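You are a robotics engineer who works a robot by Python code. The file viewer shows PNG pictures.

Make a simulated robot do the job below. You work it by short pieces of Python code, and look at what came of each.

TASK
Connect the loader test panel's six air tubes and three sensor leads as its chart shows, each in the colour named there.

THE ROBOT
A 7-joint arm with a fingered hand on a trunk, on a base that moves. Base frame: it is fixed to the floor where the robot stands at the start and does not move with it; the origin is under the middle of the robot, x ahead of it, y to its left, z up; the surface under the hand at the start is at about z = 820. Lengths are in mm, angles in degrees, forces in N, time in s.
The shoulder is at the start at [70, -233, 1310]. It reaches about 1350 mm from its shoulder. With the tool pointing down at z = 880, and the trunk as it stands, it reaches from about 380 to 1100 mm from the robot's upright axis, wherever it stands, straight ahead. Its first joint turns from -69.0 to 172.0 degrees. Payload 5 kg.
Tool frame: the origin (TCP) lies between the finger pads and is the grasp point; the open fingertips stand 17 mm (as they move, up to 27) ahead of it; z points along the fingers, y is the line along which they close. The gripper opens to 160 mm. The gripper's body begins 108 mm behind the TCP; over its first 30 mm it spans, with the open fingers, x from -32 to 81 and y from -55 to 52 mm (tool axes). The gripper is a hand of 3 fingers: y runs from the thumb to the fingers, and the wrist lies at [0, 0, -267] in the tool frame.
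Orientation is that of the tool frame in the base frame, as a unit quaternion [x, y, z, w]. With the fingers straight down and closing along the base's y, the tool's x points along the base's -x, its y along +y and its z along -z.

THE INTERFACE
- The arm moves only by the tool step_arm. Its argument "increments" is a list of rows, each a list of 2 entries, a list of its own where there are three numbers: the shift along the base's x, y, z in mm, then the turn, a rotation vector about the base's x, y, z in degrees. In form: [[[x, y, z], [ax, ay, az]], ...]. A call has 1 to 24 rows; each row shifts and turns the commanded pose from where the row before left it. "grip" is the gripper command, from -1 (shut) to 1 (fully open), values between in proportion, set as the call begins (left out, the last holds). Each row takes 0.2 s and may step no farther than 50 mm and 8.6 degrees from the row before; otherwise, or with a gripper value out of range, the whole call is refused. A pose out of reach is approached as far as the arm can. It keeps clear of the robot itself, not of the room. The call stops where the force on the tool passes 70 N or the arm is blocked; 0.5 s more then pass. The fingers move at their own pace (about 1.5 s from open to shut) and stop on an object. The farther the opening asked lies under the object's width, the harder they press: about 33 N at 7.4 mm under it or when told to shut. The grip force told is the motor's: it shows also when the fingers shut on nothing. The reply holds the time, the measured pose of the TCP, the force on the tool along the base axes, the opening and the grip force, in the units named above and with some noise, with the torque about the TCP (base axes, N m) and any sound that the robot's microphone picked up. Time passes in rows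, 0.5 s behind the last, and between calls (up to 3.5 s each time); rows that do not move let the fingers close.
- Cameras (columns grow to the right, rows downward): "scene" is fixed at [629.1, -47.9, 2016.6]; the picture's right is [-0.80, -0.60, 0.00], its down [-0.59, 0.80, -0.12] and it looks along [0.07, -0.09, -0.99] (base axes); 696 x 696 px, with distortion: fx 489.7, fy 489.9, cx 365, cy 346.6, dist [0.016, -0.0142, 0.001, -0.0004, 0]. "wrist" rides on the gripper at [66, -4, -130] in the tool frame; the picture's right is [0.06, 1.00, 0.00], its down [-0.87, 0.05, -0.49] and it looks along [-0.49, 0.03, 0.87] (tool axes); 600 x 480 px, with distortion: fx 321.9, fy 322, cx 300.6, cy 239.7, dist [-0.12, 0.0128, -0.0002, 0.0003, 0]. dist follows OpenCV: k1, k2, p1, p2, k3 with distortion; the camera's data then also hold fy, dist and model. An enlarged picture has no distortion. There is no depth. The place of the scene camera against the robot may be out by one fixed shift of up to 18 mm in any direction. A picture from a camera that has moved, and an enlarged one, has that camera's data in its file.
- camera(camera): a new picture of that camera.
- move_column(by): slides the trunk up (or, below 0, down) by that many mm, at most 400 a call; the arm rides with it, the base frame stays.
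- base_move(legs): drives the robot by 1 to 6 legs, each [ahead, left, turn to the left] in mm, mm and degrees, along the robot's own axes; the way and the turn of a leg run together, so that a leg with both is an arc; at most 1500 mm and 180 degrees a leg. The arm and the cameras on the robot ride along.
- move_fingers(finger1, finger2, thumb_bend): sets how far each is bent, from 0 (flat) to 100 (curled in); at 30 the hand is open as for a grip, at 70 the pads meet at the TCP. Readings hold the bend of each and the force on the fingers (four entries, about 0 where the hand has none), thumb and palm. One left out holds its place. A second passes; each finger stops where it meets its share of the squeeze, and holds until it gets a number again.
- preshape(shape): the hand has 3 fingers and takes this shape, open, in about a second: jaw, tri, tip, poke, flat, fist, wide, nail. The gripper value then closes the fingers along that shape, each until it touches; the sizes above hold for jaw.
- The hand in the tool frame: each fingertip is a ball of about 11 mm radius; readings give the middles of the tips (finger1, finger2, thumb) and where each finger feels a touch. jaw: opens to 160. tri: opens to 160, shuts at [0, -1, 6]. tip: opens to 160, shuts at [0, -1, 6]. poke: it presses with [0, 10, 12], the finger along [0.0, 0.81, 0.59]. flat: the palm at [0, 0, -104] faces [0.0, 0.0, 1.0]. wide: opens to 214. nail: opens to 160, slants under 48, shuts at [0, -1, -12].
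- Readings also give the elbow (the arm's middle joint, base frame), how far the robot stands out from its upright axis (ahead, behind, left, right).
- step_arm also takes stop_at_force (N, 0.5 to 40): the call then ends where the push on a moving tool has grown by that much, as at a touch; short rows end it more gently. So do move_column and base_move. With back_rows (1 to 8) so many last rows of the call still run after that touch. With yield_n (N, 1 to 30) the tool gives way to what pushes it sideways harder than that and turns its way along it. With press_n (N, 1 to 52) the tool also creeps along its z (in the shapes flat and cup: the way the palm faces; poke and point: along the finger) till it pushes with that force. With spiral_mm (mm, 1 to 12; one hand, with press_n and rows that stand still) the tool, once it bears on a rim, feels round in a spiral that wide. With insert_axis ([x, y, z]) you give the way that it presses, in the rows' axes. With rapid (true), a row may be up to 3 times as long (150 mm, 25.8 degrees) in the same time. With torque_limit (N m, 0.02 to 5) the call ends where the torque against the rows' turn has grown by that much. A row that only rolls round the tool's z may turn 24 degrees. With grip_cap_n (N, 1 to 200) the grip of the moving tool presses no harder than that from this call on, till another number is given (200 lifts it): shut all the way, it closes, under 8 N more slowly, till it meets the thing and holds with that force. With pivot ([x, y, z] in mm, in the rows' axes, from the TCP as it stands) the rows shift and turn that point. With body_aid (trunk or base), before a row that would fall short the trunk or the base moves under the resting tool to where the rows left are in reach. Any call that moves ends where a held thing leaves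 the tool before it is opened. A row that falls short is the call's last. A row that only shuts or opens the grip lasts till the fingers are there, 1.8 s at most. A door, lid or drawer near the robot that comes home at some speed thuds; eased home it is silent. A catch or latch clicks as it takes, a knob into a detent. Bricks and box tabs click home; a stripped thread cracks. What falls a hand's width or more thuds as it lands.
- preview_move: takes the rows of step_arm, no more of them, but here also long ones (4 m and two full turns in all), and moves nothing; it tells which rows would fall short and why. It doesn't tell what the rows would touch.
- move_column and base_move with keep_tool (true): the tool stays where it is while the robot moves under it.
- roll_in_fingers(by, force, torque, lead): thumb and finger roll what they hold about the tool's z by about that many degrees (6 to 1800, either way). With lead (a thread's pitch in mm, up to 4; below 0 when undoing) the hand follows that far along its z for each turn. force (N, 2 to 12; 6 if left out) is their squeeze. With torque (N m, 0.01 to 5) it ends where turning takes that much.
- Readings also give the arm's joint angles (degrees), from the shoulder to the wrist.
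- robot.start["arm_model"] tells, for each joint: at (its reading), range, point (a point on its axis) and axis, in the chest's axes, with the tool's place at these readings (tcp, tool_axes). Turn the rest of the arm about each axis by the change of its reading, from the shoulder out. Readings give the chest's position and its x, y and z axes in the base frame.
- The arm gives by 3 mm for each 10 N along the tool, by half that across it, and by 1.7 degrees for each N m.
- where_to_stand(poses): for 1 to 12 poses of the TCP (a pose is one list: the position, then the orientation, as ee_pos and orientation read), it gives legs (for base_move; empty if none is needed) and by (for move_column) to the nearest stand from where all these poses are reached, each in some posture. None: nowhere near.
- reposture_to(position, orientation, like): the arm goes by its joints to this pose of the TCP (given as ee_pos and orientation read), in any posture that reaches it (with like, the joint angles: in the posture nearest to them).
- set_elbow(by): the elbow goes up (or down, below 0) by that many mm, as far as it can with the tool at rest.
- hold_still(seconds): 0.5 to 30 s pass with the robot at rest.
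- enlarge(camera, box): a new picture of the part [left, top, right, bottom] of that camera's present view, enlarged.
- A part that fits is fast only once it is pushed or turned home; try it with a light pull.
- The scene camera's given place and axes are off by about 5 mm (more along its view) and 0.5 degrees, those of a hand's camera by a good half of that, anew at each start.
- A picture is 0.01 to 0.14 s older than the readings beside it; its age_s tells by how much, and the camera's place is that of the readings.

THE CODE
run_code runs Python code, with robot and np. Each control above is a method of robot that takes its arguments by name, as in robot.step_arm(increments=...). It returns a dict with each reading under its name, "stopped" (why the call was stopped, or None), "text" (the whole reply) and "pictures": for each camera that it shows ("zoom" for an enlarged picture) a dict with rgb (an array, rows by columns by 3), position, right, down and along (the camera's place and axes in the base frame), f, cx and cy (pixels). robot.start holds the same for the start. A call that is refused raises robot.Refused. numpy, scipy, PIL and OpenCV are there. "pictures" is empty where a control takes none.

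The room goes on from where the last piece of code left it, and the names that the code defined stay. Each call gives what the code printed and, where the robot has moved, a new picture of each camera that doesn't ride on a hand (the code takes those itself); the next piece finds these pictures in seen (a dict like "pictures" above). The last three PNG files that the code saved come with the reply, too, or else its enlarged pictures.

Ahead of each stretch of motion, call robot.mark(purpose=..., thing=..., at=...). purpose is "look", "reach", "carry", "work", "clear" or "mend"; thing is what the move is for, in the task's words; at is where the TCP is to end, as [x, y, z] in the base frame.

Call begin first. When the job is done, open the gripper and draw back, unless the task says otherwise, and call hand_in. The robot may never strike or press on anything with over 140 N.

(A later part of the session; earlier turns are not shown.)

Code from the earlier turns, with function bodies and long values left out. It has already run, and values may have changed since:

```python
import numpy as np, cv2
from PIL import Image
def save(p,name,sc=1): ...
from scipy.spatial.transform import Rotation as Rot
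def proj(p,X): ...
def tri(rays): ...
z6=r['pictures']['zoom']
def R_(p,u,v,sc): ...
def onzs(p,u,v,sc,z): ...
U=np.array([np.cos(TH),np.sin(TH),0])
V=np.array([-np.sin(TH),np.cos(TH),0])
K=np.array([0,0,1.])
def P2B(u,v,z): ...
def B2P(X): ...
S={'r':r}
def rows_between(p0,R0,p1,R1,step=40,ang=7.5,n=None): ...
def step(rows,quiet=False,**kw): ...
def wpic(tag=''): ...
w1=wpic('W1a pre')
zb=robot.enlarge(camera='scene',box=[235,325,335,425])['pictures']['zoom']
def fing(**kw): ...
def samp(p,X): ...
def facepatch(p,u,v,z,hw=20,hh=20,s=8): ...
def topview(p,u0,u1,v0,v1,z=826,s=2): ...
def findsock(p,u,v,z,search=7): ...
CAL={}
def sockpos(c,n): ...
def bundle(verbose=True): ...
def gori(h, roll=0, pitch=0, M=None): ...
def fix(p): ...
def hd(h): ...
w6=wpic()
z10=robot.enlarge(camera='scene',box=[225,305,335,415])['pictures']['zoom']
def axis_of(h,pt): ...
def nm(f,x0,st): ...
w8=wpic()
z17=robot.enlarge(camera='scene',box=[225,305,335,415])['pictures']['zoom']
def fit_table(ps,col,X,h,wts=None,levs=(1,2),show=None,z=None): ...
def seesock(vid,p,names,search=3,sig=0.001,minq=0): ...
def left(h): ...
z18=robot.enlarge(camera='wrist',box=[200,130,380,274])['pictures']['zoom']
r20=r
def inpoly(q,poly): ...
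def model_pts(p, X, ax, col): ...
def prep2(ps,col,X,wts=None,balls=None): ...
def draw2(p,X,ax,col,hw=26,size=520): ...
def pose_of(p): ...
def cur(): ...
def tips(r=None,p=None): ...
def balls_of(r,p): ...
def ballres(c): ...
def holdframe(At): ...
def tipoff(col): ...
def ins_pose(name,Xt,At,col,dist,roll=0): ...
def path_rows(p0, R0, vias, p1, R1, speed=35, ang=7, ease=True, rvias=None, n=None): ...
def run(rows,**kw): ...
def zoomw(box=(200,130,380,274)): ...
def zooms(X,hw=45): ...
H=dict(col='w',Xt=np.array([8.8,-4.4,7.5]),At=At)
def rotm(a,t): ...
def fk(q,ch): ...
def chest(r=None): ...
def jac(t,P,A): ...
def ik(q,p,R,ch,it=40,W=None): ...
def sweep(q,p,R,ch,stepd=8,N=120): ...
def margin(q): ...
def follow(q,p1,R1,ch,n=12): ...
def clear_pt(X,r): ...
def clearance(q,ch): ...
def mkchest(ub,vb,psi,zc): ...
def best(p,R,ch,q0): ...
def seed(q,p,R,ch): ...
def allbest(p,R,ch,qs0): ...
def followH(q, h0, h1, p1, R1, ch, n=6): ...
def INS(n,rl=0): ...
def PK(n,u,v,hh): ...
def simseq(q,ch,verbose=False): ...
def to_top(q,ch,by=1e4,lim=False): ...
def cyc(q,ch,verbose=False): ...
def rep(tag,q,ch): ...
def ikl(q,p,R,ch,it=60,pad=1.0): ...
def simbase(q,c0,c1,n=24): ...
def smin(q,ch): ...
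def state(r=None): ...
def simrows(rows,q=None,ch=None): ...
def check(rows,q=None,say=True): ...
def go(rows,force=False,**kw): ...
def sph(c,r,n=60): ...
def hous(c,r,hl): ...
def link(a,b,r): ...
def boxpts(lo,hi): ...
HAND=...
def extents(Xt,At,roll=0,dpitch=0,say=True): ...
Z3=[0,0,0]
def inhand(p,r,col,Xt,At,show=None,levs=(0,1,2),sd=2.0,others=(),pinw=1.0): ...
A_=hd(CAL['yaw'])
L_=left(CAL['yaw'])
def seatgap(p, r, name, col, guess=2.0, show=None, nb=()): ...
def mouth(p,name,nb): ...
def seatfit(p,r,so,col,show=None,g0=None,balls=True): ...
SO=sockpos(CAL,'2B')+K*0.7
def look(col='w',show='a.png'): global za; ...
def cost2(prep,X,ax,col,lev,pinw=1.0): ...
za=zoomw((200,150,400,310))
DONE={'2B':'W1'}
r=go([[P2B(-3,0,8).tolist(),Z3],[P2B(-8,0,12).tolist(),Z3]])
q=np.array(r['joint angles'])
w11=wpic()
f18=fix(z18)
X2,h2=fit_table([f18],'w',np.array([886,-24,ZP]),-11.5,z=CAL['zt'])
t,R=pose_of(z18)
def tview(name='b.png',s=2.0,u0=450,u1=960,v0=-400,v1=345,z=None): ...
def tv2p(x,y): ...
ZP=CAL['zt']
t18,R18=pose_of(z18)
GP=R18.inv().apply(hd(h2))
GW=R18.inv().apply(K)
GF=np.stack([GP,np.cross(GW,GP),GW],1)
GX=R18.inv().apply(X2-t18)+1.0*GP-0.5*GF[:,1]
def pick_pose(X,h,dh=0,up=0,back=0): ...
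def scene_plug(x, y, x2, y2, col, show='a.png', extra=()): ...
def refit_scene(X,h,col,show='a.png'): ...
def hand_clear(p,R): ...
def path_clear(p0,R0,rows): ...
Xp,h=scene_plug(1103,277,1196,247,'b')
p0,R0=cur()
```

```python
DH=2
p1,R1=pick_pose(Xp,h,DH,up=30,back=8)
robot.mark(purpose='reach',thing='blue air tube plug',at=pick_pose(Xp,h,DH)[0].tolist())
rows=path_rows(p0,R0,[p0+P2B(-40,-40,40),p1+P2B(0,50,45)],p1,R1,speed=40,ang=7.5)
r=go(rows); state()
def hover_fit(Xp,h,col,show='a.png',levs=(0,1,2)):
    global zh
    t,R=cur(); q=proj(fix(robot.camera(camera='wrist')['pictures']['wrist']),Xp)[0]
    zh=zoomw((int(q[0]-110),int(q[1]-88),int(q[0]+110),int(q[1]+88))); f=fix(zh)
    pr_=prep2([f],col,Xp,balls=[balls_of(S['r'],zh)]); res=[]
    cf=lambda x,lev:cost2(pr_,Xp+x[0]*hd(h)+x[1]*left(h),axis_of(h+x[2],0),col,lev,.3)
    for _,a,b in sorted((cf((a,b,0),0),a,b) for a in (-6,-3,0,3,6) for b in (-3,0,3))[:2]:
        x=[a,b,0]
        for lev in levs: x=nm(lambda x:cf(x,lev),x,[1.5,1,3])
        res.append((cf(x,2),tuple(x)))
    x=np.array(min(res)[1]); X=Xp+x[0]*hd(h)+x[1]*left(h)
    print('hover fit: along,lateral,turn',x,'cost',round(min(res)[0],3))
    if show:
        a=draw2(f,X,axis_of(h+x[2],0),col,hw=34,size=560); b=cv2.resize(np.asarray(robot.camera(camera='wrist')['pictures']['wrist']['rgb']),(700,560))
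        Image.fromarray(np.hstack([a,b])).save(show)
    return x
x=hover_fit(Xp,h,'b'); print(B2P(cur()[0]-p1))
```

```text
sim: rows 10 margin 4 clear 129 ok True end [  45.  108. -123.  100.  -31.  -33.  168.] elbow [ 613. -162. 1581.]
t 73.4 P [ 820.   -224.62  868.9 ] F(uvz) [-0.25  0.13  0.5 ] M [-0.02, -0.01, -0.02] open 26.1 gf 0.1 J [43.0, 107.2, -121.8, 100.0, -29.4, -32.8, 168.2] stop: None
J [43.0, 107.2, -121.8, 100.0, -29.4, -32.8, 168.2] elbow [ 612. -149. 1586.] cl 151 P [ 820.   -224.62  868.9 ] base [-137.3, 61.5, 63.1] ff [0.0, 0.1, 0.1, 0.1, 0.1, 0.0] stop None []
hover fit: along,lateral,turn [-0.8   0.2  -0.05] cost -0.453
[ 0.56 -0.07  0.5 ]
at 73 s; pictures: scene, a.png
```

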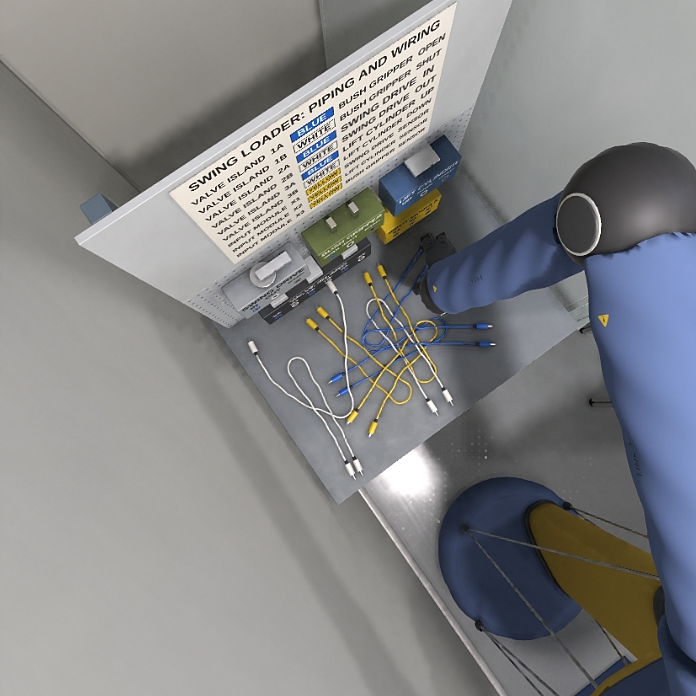

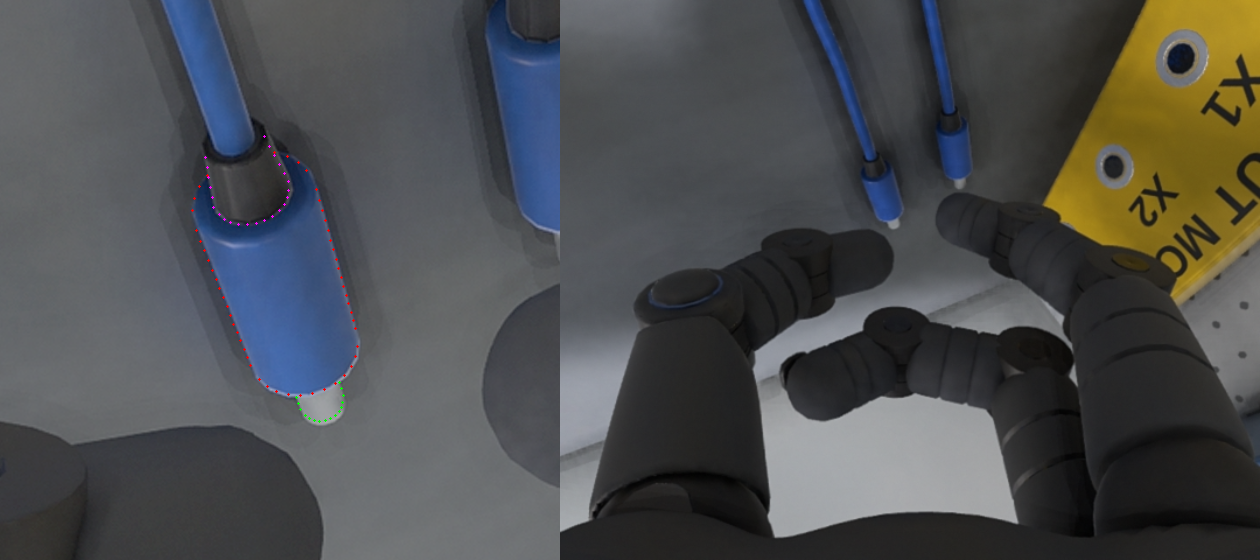

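```python
wq=wpic(); tiles=[]; seesock('wq1',wq,['X1','X2'],sig=0.0015)
def descend(Xg,hg,dh):
    pg,Rg=pick_pose(Xg,hg,dh); p0,R0=cur()
    pa=pg+K*14; pb=pg+K*3.0
    rows=rows_between(p0,R0,pa,Rg,step=18,ang=6)+[[(pb-pa).tolist(),Z3]]
    r=go(rows)
    r=step([[[0,0,-1.2],Z3]]*6,stop_at_force=2.0)
    print('z vs plan',round(cur()[0][2]-pg[2],1),'ff',r['finger forces'],r.get('touch'))
    return r
HOLD0=(np.array([8.3,-4.3,7.9]),np.array([-0.67,0.44,0.60]))
def fit_hold(col,show='a.png',init=None):
    global za
    za=zoomw((200,150,400,310)); r=S['r']; t,R=pose_of(za); f=fix(za); Xt,At=init or HOLD0
    X0=t+R.apply(Xt); a=R.apply(At/np.linalg.norm(At)); pr_=prep2([f],col,X0,balls=[balls_of(r,za)]); los=X0-f['position']; los/=np.linalg.norm(los)
    e1=np.cross(K,a); e1/=np.linalg.norm(e1); e2=np.cross(a,e1); y0,p0=np.degrees([np.arctan2(a[1],a[0]),np.arcsin(a[2])])
    B=np.stack([f['right'],f['down'],los],1)
    cf=lambda x,lev:cost2(pr_,X0+B@x[:3],axis_of(y0+x[3],p0+x[4]),col,lev)+0.01*(x[2]/2)**2
    c=sorted((cf(np.array([i,j,0,k,l]),0),i,j,0,k,l) for i in (-2,0,2) for j in (-2,0,2) for k in (-8,0,8) for l in (-6,0,6))
    res=[]
    for _,*x in c[:3]:
        for lev in (1,2): x=nm(lambda x:cf(x,lev),x,[1,1,1,3,3])
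        res.append((cf(x,2),tuple(x)))
    x=np.array(min(res)[1]); X=X0+B@x[:3]; ax=axis_of(y0+x[3],p0+x[4])
    H.update(col=col,Xt=R.inv().apply(X-t),At=R.inv().apply(ax),X=X,ax=ax)
    print('hold',H['Xt'],H['At'],'cost',round(min(res)[0],3),'tip',B2P(X+ax*tipoff(col)),'ax',B2P(ax))
    if show: Image.fromarray(draw2(f,X,ax,col,hw=24,size=600)).save(show)
    return X,ax
def grip_lift(col,f1=77,lift=10):
    r=fing(finger1=f1)
    r=step([[[0,0,lift*.3],Z3],[[0,0,lift*.7],Z3]]); print('ff',r['finger forces'],r['fingertips'])
    return fit_hold(col)
Xg=Xp+x[1]*left(h)+0.5*x[0]*hd(h)
r=descend(Xg,h+x[2]*.5,DH)
save(zoomw((200,130,380,274)),'b.png',1.2)
robot.mark(purpose='carry',thing='blue air tube to valve island 3A',at=ins_pose('3A',*HOLD0,'b',8)[0].tolist())
grip_lift('b')
```

```text
wq1 X1 off [ 0.    1.09 -0.09] q 306.9
wq1 X2 off [-0.    1.02  0.05] q 257.9
sim: rows 3 margin 3 clear 148 ok True end [  45.  104. -126.   97.  -27.  -32.  169.] elbow [ 625. -142. 1559.]
t 75.0 P [ 823.3  -231.76  840.9 ] F(uvz) [-0.82  0.27  0.1 ] M [0.02, 0.01, -0.02] open 25.7 gf 0.0 J [42.4, 103.9, -124.8, 97.1, -26.4, -31.9, 169.6] stop: None
t 76.1 P [ 823.56 -230.94  840.4 ] F(uvz) [-0.61  1.28  0.5 ] M [-0.04, 0.0, 0.01] open 25.7 gf 0.1 J [42.4, 103.8, -124.8, 97.1, -26.4, -32.0, 169.6] stop: stopped in row 3: the force on the tool changed by as much as was asked; the commanded pose now lies on the row's line, as far along as the tool got
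z vs plan 2.6 ff [0.0, 0.0, 0.1, 0.1, 0.0, 0.1] None
t 77.4 bend [75.0, 100.0, 60.0] tips [[14.6, 0.9, -2.4], [-14.9, -24.7, -53.2], [0.0, -22.3, -4.6]] ff [14.5, 0.0, 0.0, 0.0, 16.3, 0.1] gf 15.6 F(uvz) [ 0.09 -0.29  1.5 ] stop None
t 78.2 P [ 821.86 -232.52  849.8 ] F(uvz) [-0.1  -0.03  0.6 ] M [0.0, 0.0, 0.0] open 13.1 gf 15.0 J [42.3, 105.0, -123.8, 97.9, -27.1, -31.9, 168.8] stop: None
ff [14.7, 0.0, 0.1, 0.0, 15.4, 0.0] [[14.6, 0.9, -2.4], [-14.9, -24.7, -53.2], [0.0, -22.3, -4.6]]
hold [  8.22 -11.05   8.16] [-0.75  0.36  0.55] cost -0.3 tip [ 828.96 -250.45  835.48] ax [ 0.46 -0.89  0.05]
at 78 s; pictures: scene, b.png, a.png
```

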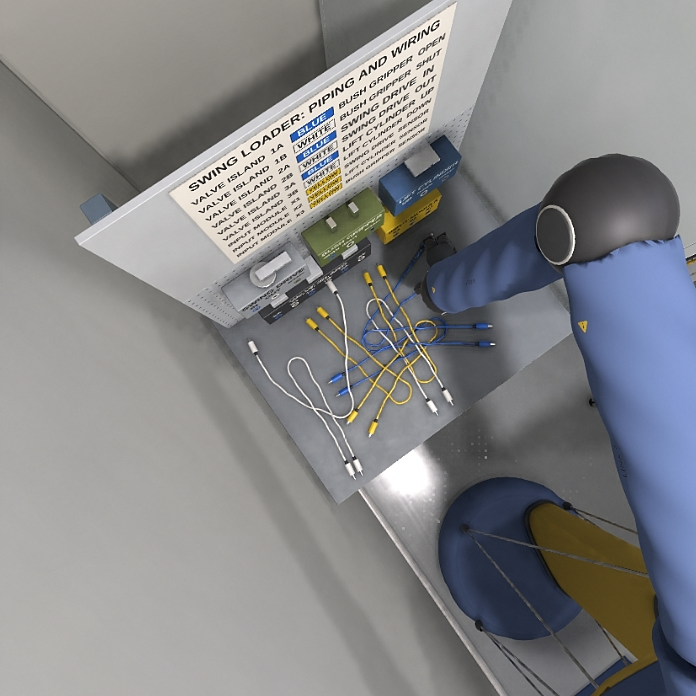

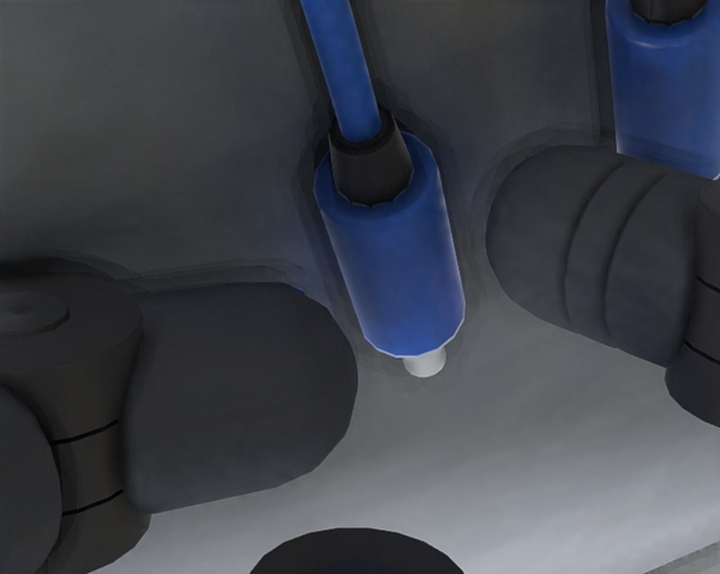

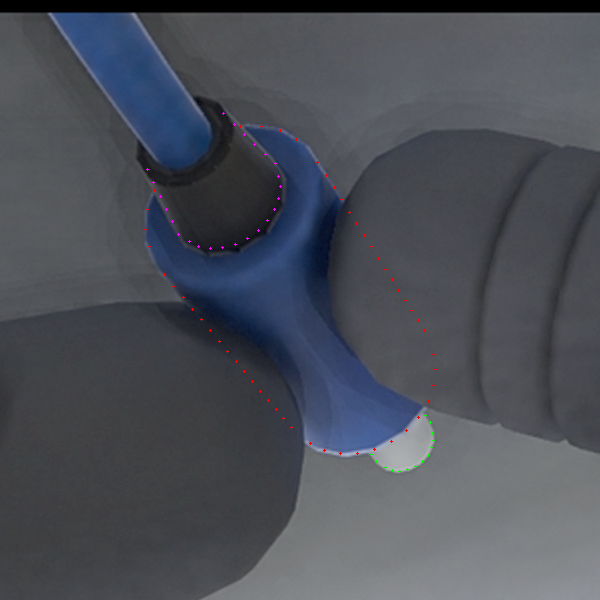

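```python
r=S['r']; print(r['touch'],r['fingertips'])
Mh=holdframe(H['At'])
for k in (0,2): print('touch',Mh.T@(np.array(r['touch'][k])-H['Xt']),'centre',Mh.T@(np.array(r['fingertips'][k])-H['Xt']))
Xa,Aa=np.array([8.7,-4.23,8.04]),np.array([-0.69,0.46,0.56]); Mh=holdframe(Aa/np.linalg.norm(Aa))
for k in (0,2): print('first: touch',Mh.T@(np.array(r20['touch'][k])-Xa),'centre',Mh.T@(np.array(r20['fingertips'][k])-Xa))
extents(H['Xt'],H['At'],2)
TV1=tview('b.png'); save(zoomw((240,160,340,240)),'a.png',1.5)
```

```text
[[9.6, -4.9, 6.9], None, [7.1, -16.3, 6.9]] [[14.6, 0.9, -2.4], [-14.9, -24.7, -53.2], [0.0, -22.3, -4.6]]
touch [0.52 5.59 3.14] centre [-6.23 11.33 11.3 ]
touch [-1.75 -5.16 -0.8 ] centre [ -4.89 -16.02   8.75]
first: touch [ 0.2   5.86 -0.09] centre [-3.24 11.05  6.83]
first: touch [-2.64 -6.87 -2.35] centre [ -5.5  -16.1    5.73]
{'f1tip': (7.3, 13.0, 7.3, 0.2), 'f1d': (11.4, 35.0, 11.4, 20.2), 'f1mid': (6.0, 38.0, 6.0, 23.8), 'f2tip': (2.3, 53.0, 2.3, 40.7), 'f2d': (9.2, 51.0, 9.2, 35.7), 'f2mid': (10.8, 82.0, 6.4, 39.3), 'f2m': (18.7, 79.0, None, 62.0), 'f2p': (11.7, 82.0, None, 66.7), 'thtip': (9.2, 11.0, 9.2, -3.0), 'thd': (-3.4, 13.0, -3.4, -3.2)}
at 78 s; pictures: b.png, a.png
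```

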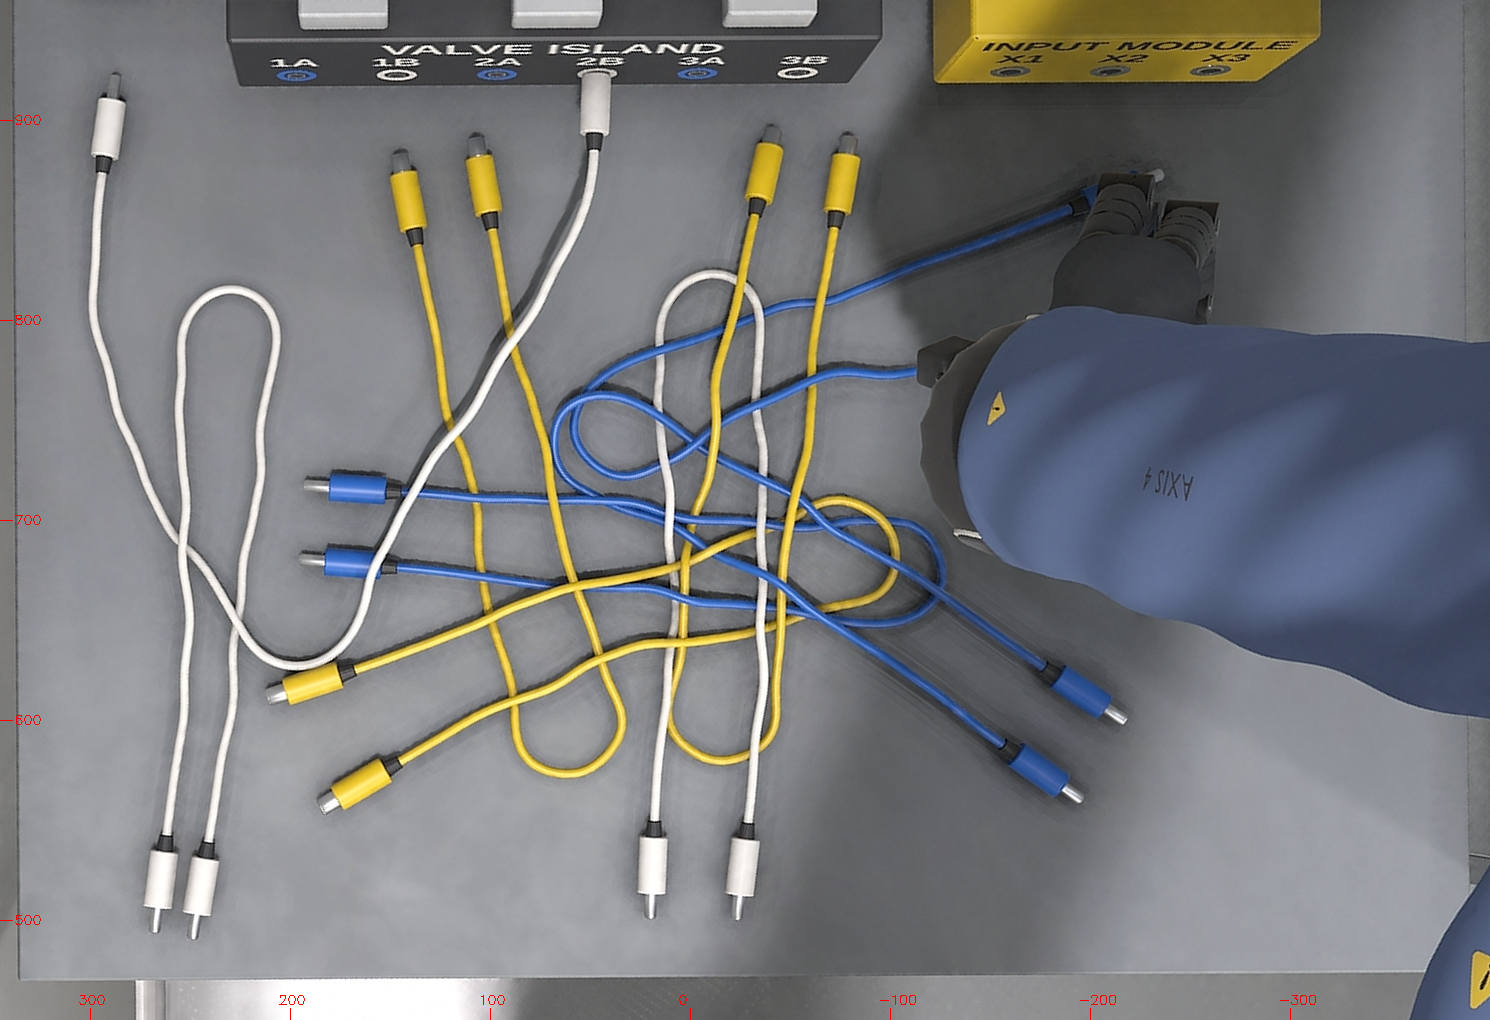

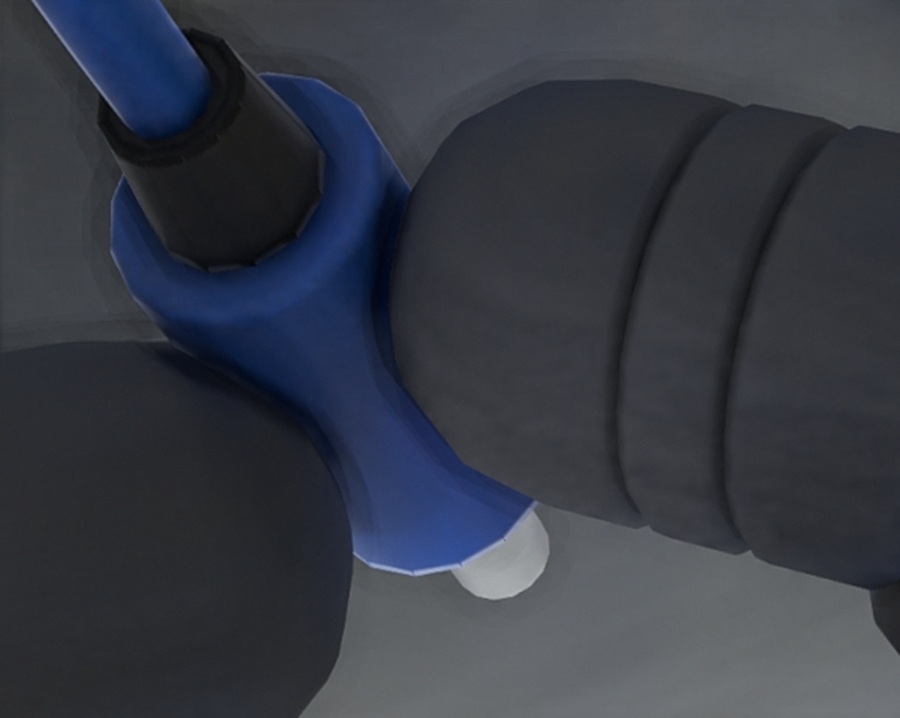

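```python
def align(name,show='a.png',search=3.0,nb=None):
    # same-picture measurement of pin tip against the socket
    global SO
    X,ax=fit_hold(H['col'],show=None,init=(H['Xt'],H['At'])); f=fix(za); s=sockpos(CAL,name)
    Xs,q,im=findsock(f,*B2P(s),search=search); SO=Xs
    tip=X+ax*tipoff(H['col']); d=SO-tip
    print('socket off',B2P(Xs-s),'q',round(q),' socket-tip (along,left,up)',np.round([d@A_,d@L_,d[2]],2),'yaw,pitch',np.round(np.degrees([np.arcsin(ax@L_),np.arcsin(ax[2])]),1))
    if show: Image.fromarray(np.hstack([draw2(f,X,ax,H['col'],hw=26,size=642),cv2.resize(im,(642,642))])).save(show)
    return X,ax,d
A_=hd(CAL['yaw']); L_=left(CAL['yaw'])
p1,R1=ins_pose('3A',H['Xt'],H['At'],'b',8,roll=2); p0,R0=cur()
rows=path_rows(p0,R0,[p0+P2B(-8,15,30),p1+P2B(-55,-70,12),p1+P2B(-22,-5,2)],p1,R1,speed=32,ang=7)
print(path_clear(p0,R0,rows))
r=go(rows); state()
X,ax,d=align('3A')
```

```text
{'box': [64.0, 73.0, 77.0, 77.0, 76.0, 72.0, 68.0, 61.0, 49.0, 27.0, 15.0], 'wall': [153.0, 165.0, 184.0, 204.0, 226.0, 247.0, 267.0, 285.0, 300.0, 301.0, 299.0], 'tab': [27.0, 43.0, 50.0, 55.0, 59.0, 61.0, 62.0, 60.0, 55.0, 51.0, 50.0]}
sim: rows 11 margin 6 clear 106 ok True end [  34.  108. -115.   99.   14.  -22.   98.] elbow [ 617. -140. 1605.]
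t 80.9 P [884.36   5.9  888.  ] F(uvz) [ 0.83 -1.63 -0.5 ] M [0.02, -0.01, 0.04] open 12.7 gf 15.5 J [33.8, 108.0, -114.6, 99.3, 13.5, -22.2, 98.3] stop: None
J [33.8, 108.0, -114.6, 99.3, 13.5, -22.2, 98.3] elbow [ 612. -131. 1610.] cl 104 P [884.36   5.9  888.  ] base [-137.3, 61.5, 63.1] ff [14.9, 0.0, 0.0, 0.0, 16.2, 0.0] stop None []
hold [  8.24 -10.98   8.12] [-0.77  0.36  0.53] cost -0.318 tip [904.97   2.79 874.45] ax [ 1.   -0.01  0.01]
socket off [ 0.    0.18 -0.43] q 156  socket-tip (along,left,up) [ 6.17 -0.24 -1.61] yaw,pitch [-1.   0.7]
at 81 s; pictures: scene, a.png
```

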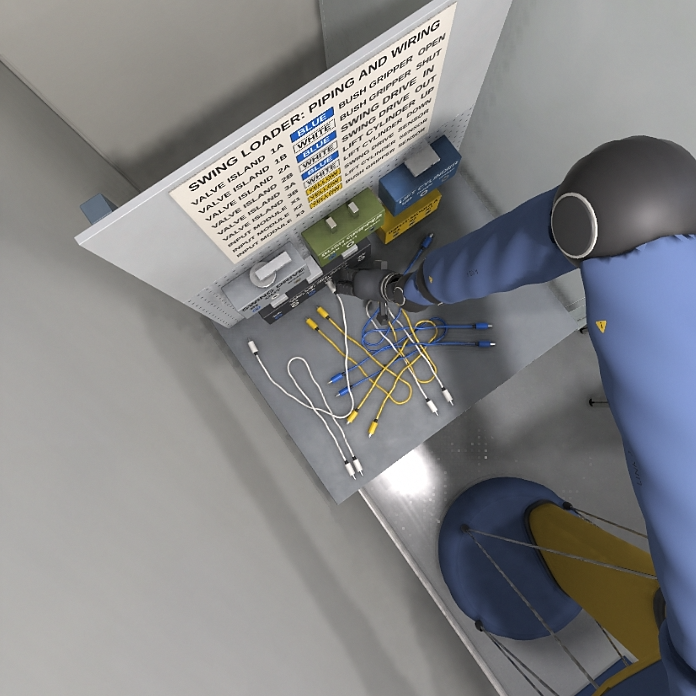

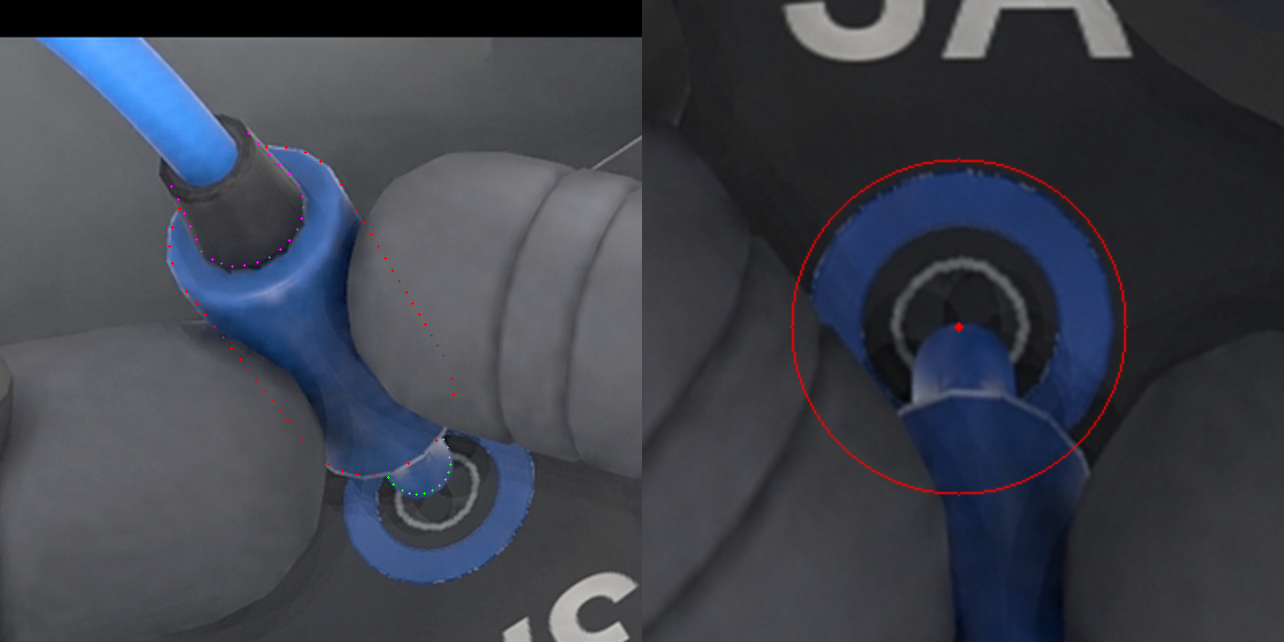

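```python
def sounds(r): return [l for l in r['text'].split('\n') if l.startswith('heard') or 'leant' in l]
def feed(d,col,depth=5.0,stop=5):
    t0=cur()[0]; al=d@A_; lat=d-A_*al; first=max(al-3.0,0.5)
    n=int(np.ceil((al-first+depth)/1.5)); s=(al-first+depth)/n
    r=step([[(lat+A_*first*.6).tolist(),Z3],[(A_*first*.4).tolist(),Z3]]+[[(A_*s).tolist(),Z3]]*n,stop_at_force=stop)
    mv=cur()[0]-t0; print('moved',np.round([mv@A_,mv@L_,mv[2]],1),'depth',round(mv@A_-al,1),sounds(r),'ff',r['finger forces'])
    return mv@A_-al
def look(name,col,show='a.png'):
    global za
    za=zoomw((200,150,400,310)); f=fix(za); s=sockpos(CAL,name); Xs,q,im=findsock(f,*B2P(s),search=2.5)
    x,X,ax=seatfit(za,S['r'],Xs,col); t,R=pose_of(za)
    print('  socket off',B2P(Xs-s),'gap,yaw,pitch',x[:3],'inhand',R.inv().apply(X-t),R.inv().apply(ax))
    if show: Image.fromarray(np.hstack([draw2(f,X,ax,col,hw=24,size=600),cv2.resize(facepatch(f,*B2P(Xs),hw=25,hh=25,s=12),(600,600))])).save(show)
    return x,X,ax
robot.mark(purpose='work',thing='blue air tube into valve island 3A',at=(cur()[0]+A_*18).tolist())
dep=feed(d,'b'); look('3A','b')
```

```text
t 83.0 P [895.12   2.69 886.6 ] F(uvz) [-3.99 -1.99 -1.4 ] M [0.02, 0.08, -0.01] open 12.2 gf 16.8 J [33.8, 107.5, -114.6, 97.9, 13.3, -21.1, 98.9] stop: None
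moved [ 8.3 -2.2 -1.9] depth 2.2 [] ff [15.0, 0.0, 0.0, 0.0, 18.1, 0.1]
  socket off [ 0.   -0.73 -1.04] gap,yaw,pitch [ 8.86 -1.05  1.24] inhand [ 8.19 -9.99  9.3 ] [-0.77  0.36  0.52]
at 83 s; pictures: scene, a.png
```

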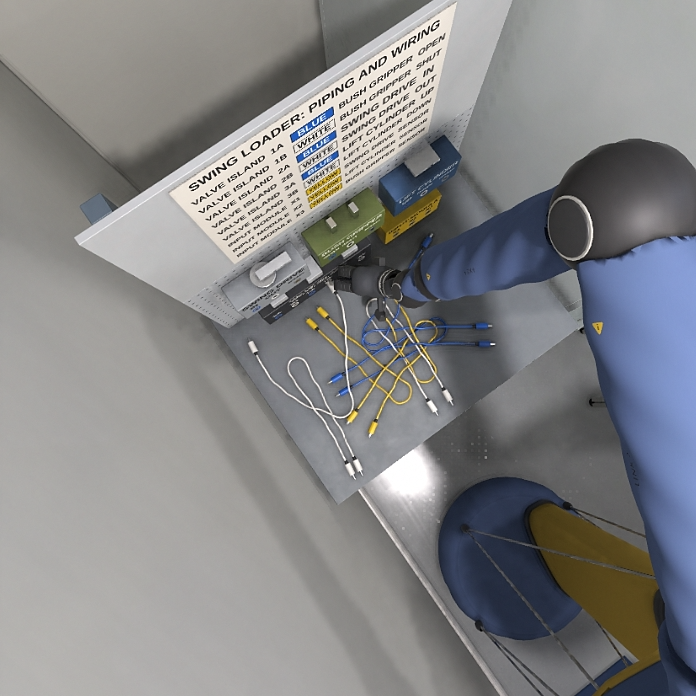

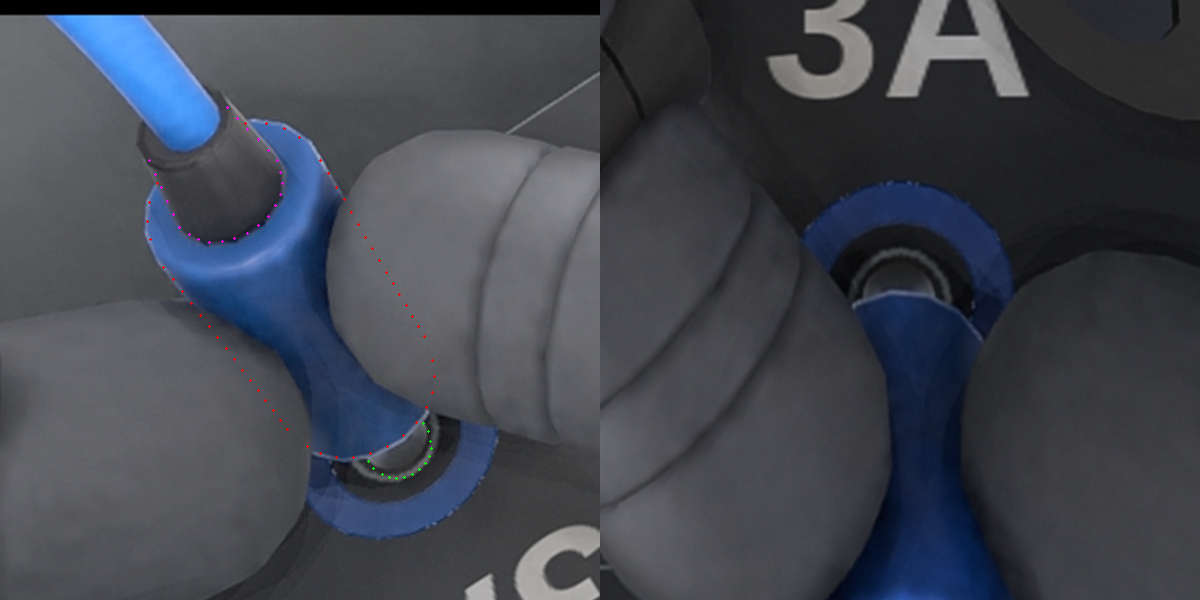

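```python
def push(mm=15,stop=18,n=None,lat=None):
    t0=cur()[0]; n=n or int(np.ceil(mm/2)); F=np.array(S['r']['contact_force']); lat=np.zeros(3) if lat is None else lat
    r=step([[(A_*mm/n+lat/n).tolist(),Z3]]*n,stop_at_force=stop); mv=cur()[0]-t0
    print('moved',np.round([mv@A_,mv@L_,mv[2]],1),sounds(r),'ff',r['finger forces'],r['fingertips'][0],r['fingertips'][2])
    return any('snap' in s or 'click' in s for s in sounds(r))
snap=push(14,lat=-L_*0.8); look('3A','b')
```

```text
t 84.6 P [903.23   3.26 886.2 ] F(uvz) [-15.19  -2.38   0.8 ] M [0.01, 0.22, 0.0] open 11.8 gf 21.2 J [33.8, 107.2, -114.2, 96.3, 12.5, -19.5, 99.5] stop: None
moved [ 9.2  0.9 -1. ] ['heard: snap'] ff [18.8, 0.0, 0.0, 0.0, 24.3, 0.0] [15.7, 3.1, -0.8] [0.0, -19.4, -2.3]
  socket off [0.   0.2  2.38] gap,yaw,pitch [-0.92 -4.9  10.5 ] inhand [ 6.99 -7.88  7.9 ] [-0.85  0.38  0.36]
at 85 s; pictures: scene, a.png
```

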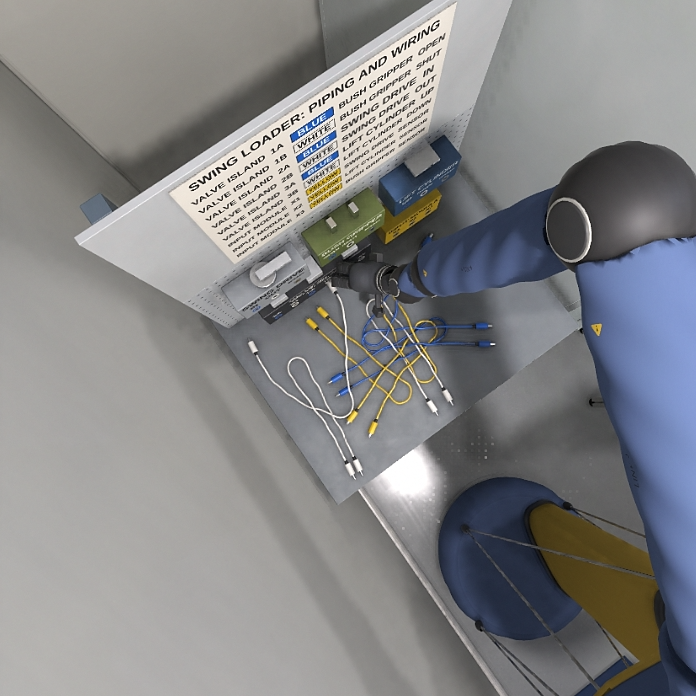

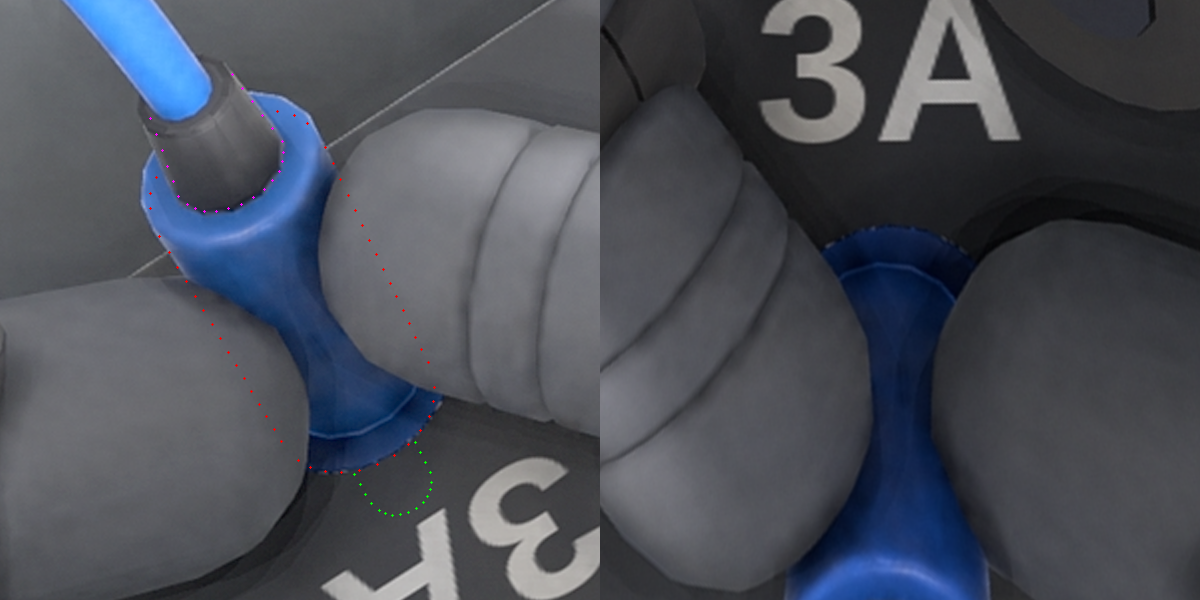

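```python
def pull(name,target=5.0):
    F=np.array(S['r']['contact_force'])@A_; mm=min((target-F)*0.44,12)
    r=step([[(-A_*mm/4).tolist(),Z3]]*4+[[Z3,Z3]]*2,quiet=True); F=np.array(r.get('mean force',r['contact_force']))@A_
    print('pull',round(mm,1),'mm ->',round(F,1),'N',sounds(r),'ff',r['finger forces'],r['stopped'])
    z=zoomw((200,150,400,310)); im=facepatch(fix(z),*B2P(sockpos(CAL,name)),hw=22,hh=22,s=12); Image.fromarray((255*(im/255.)**.7).astype(np.uint8)).save('c.png')
    return F
def release():
    r=robot.move_fingers(finger1=66,thumb_bend=62); S['r']=r; print('released',r['fingertips'],r['finger forces'])
F=pull('3A')
if F>2.5:
    DONE['3A']='B3'
    p0,R0=cur(); robot.mark(purpose='clear',thing='blue air tube in 3A',at=(p0+P2B(-30,0,35)).tolist())
    release()
    r=go([[P2B(-3,0,9).tolist(),Z3],[P2B(-12,0,15).tolist(),Z3],[P2B(-15,0,11).tolist(),Z3]])
    w12=wpic(); save(w12,'a.png',1.5); TV2=tview('b.png')
```

```text
pull 8.9 mm -> 3.6 N [] ff [15.7, 0.0, 0.1, 0.0, 21.8, 0.1] None
released [[15.2, 15.7, 4.3], [-14.9, -24.7, -53.2], [-0.5, -17.5, -1.8]] [0.0, 0.0, 0.0, 0.2, 7.6, 0.0]
sim: rows 3 margin 33 clear 91 ok True end [  33.  112. -113.  104.   12.  -23.   97.] elbow [ 605. -156. 1637.]
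t 88.3 P [869.17   5.84 922.8 ] F(uvz) [ 0.23  0.28 -0.7 ] M [0.05, 0.0, -0.01] open 26.3 gf 0.0 J [33.1, 111.6, -112.3, 103.5, 12.1, -22.8, 97.3] stop: None
at 88 s; pictures: scene, c.png, a.png, b.png
```

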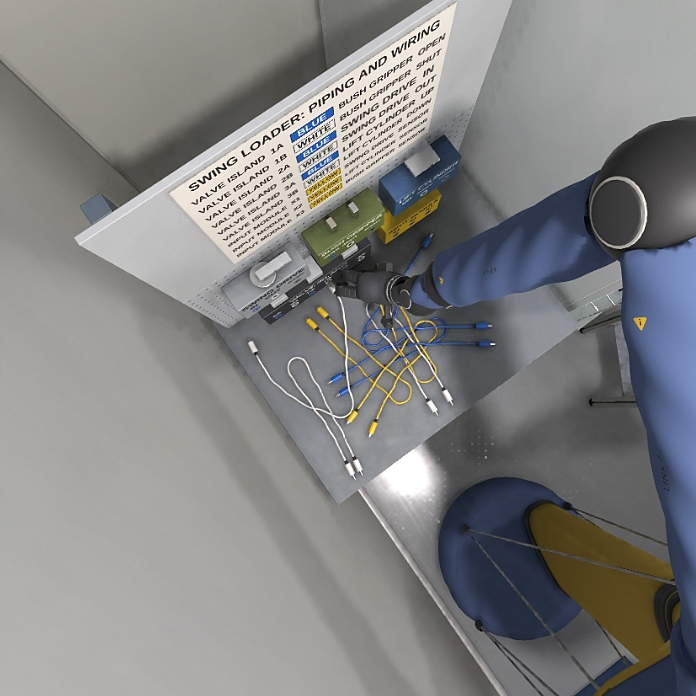

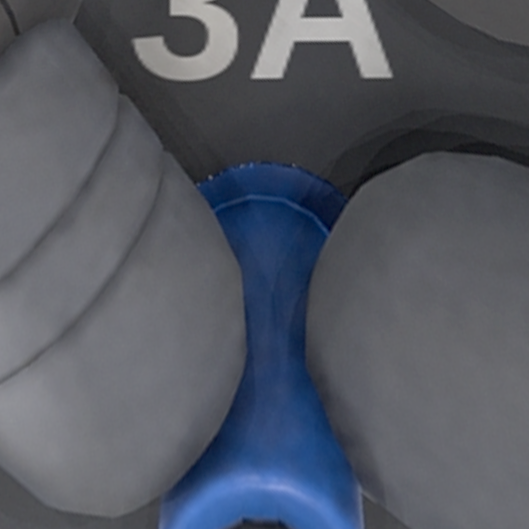

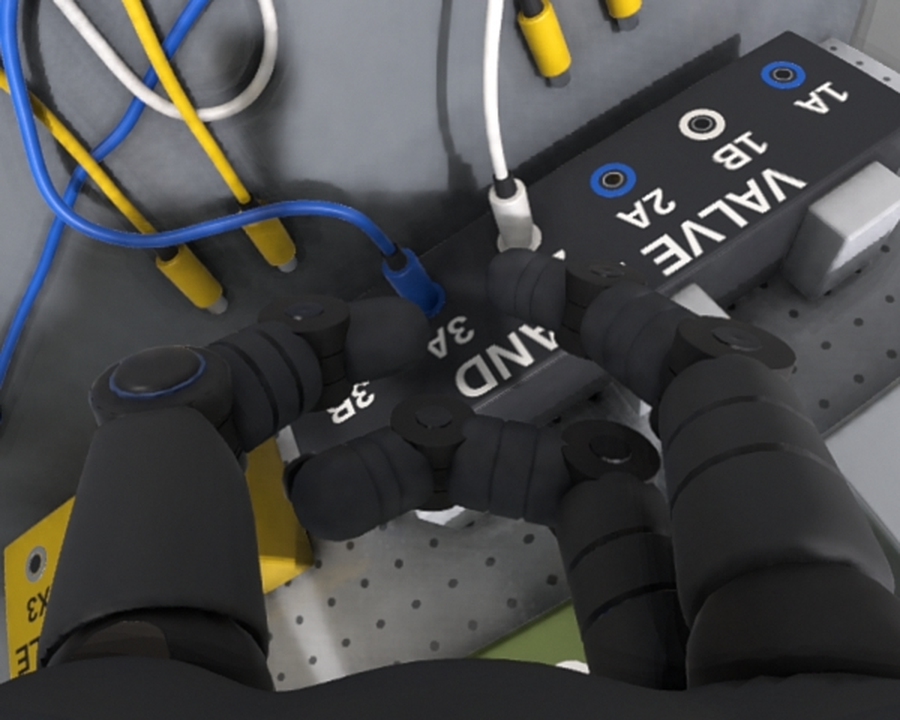

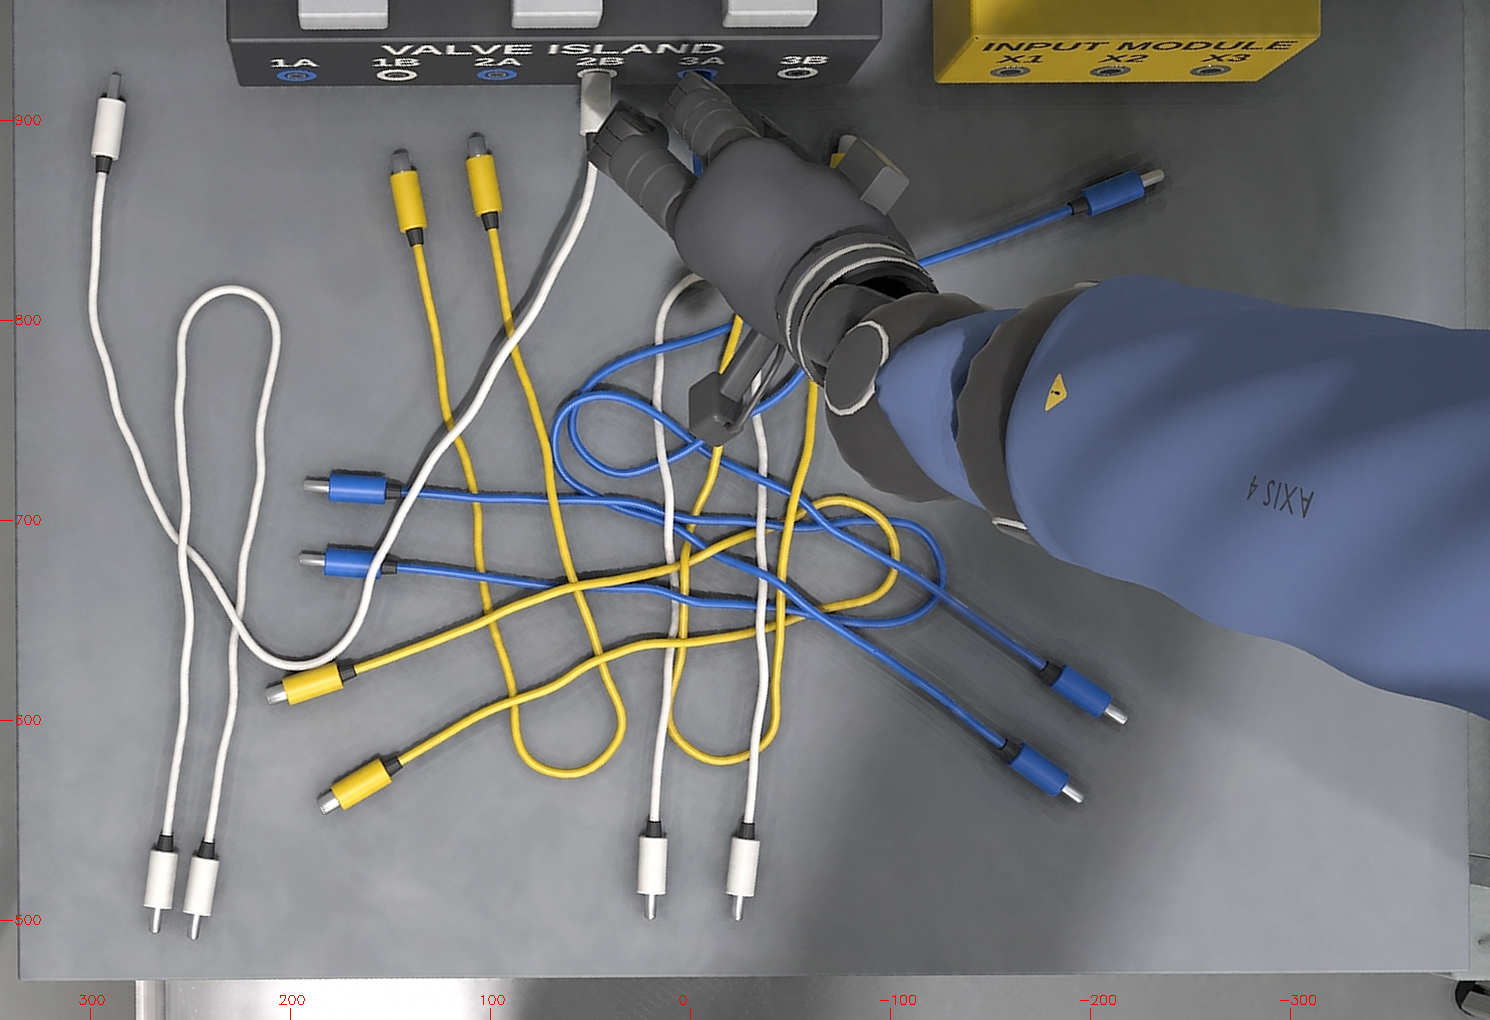

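```python
def toolray(ps,pw,u,v,sc):
    o,d=R_(fix(ps),u,v,sc); t,R=pose_of(pw); return R.inv().apply(o-t),R.inv().apply(d)
for a,b,c_ in zip([(360,445),(415,423),(440,488),(380,510)],[(470,420),(520,410),(550,465),(498,475)],[(508,397),(555,388),(590,437),(542,447)]):
    print(tri([toolray(zb,w1,*a,1.3),toolray(z10,w6,*b,1.3),toolray(z17,w8,*c_,1.3)]))
t,R=cur(); zz=zooms(t+R.apply([0,0,-110]),60); f=fix(zz); im=np.asarray(zz['rgb']).copy()
for k,Pp in HAND.items():
    for q in proj(f,t+R.apply(Pp if k in('palm','cam') else Pp[::3])): cv2.circle(im,(int(q[0]),int(q[1])),1,(255,0,0) if k=='palm' else (0,255,0),-1)
Image.fromarray(im).resize((1044,1044)).save('a.png')
```

```text
(array([ -47.01,    5.97, -120.6 ]), [1.129721493298924, 1.2973359608892228, 1.739998860097559])
(array([ -46.8 ,   -7.13, -120.17]), [0.48577962172366573, 1.66222310448965, 1.2267130556940578])
(array([ -44.26,   -7.98, -147.07]), [1.153239888713946, 1.416683324247574, 1.0714754242362192])
(array([ -45.22,    5.61, -148.53]), [0.6813784138126615, 1.0409678376803038, 1.1703704755957929])
at 88 s; pictures: a.png
```

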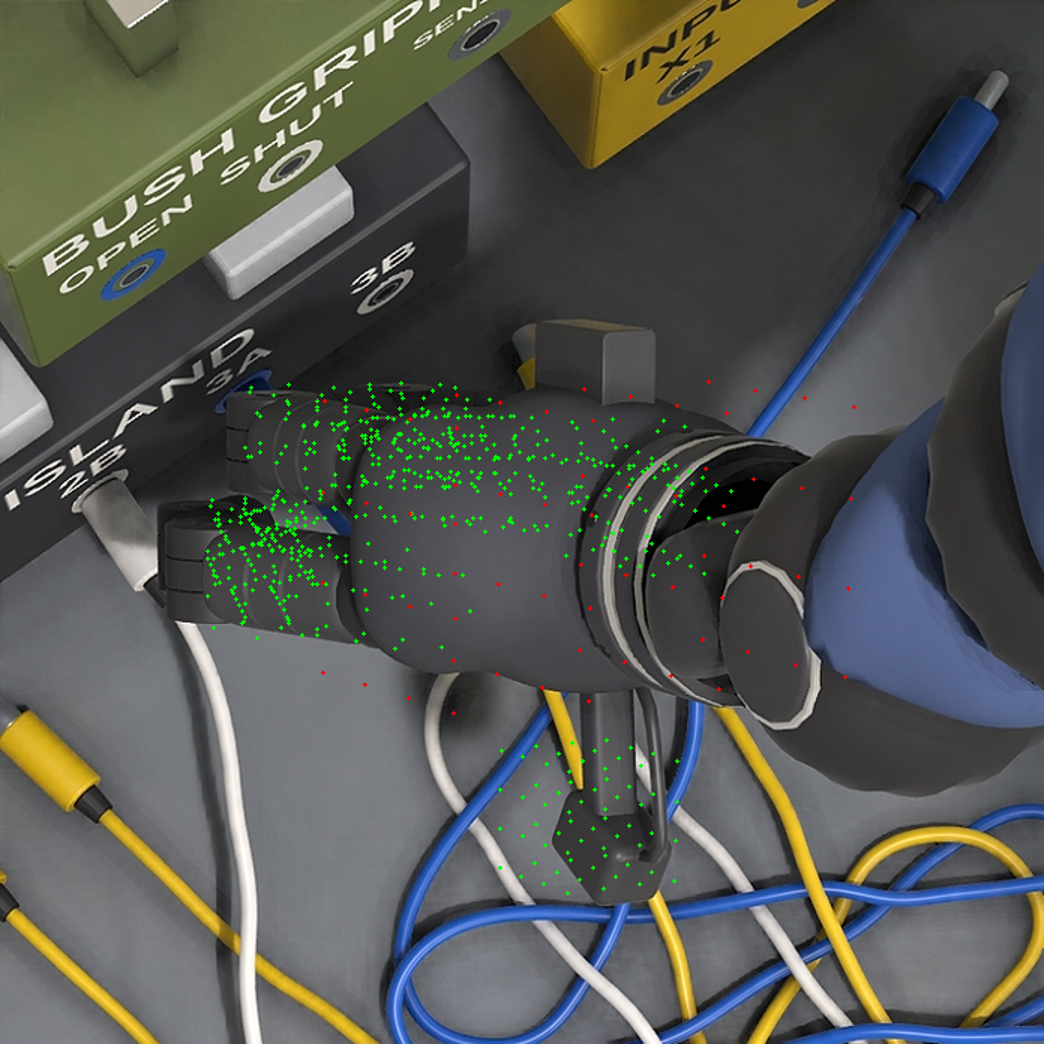

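```python
HAND['f2m']=hous((-15.2,36,-53),13,14); HAND['lug']=boxpts((-47,-8,-148),(-30,7,-120))
f12=fix(w12)
for (x_,y_),z in (((385,248),872),((310,207),870),((240,218),867),((150,241),862),((62,215),855),((22,110),845),((8,20),838)): print(z,B2P(onzs(f12,x_,y_,1.5,z)).round(),B2P(onzs(f12,x_,y_,1.5,z-10)).round())
# yellow plug dimensions from a scene zoom of the free yellow plugs
Xy,hy=scene_plug(416,243,400,150,'y',show='a.png')
zz=zoomw((60,110,220,238)); save(zz,'b.png',1.5)
b=tv2p(835,228); t=tv2p(849,131); hY=np.degrees(np.arctan2(*(t-b)[1::-1])); XY=b+22*hd(hY)
f=fix(zz); pr_=prep2([f],'y',XY); x=[XY[0],XY[1],hY]
for lev in (0,1,2): x=nm(lambda x:cost2(pr_,np.array([x[0],x[1],ZP]),axis_of(x[2],0),'y',lev,.3),x,[1,1,3])
print(B2P(XY),hY+17.5,B2P([x[0],x[1],ZP]),x[2]+17.5); Image.fromarray(draw2(f,np.array([x[0],x[1],ZP]),axis_of(x[2],0),'y',hw=36)).save('c.png')
```

```text
872 [872.   2. 872.] [881.   2. 862.]
870 [841. -10. 870.] [848. -11. 860.]
867 [832. -29. 867.] [838. -32. 857.]
862 [823. -56. 862.] [828. -60. 852.]
855 [803. -70. 855.] [807. -75. 845.]
845 [778. -57. 845.] [780. -61. 835.]
838 [761. -43. 838.] [762. -47. 828.]
plug [858.82 140.91 826.63] heading rel 11.2
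[867.77 -75.64 826.63] -8.212780189285851 [865.56 -74.17 826.63] -10.546307027518335
at 88 s; pictures: a.png, b.png, c.png
```

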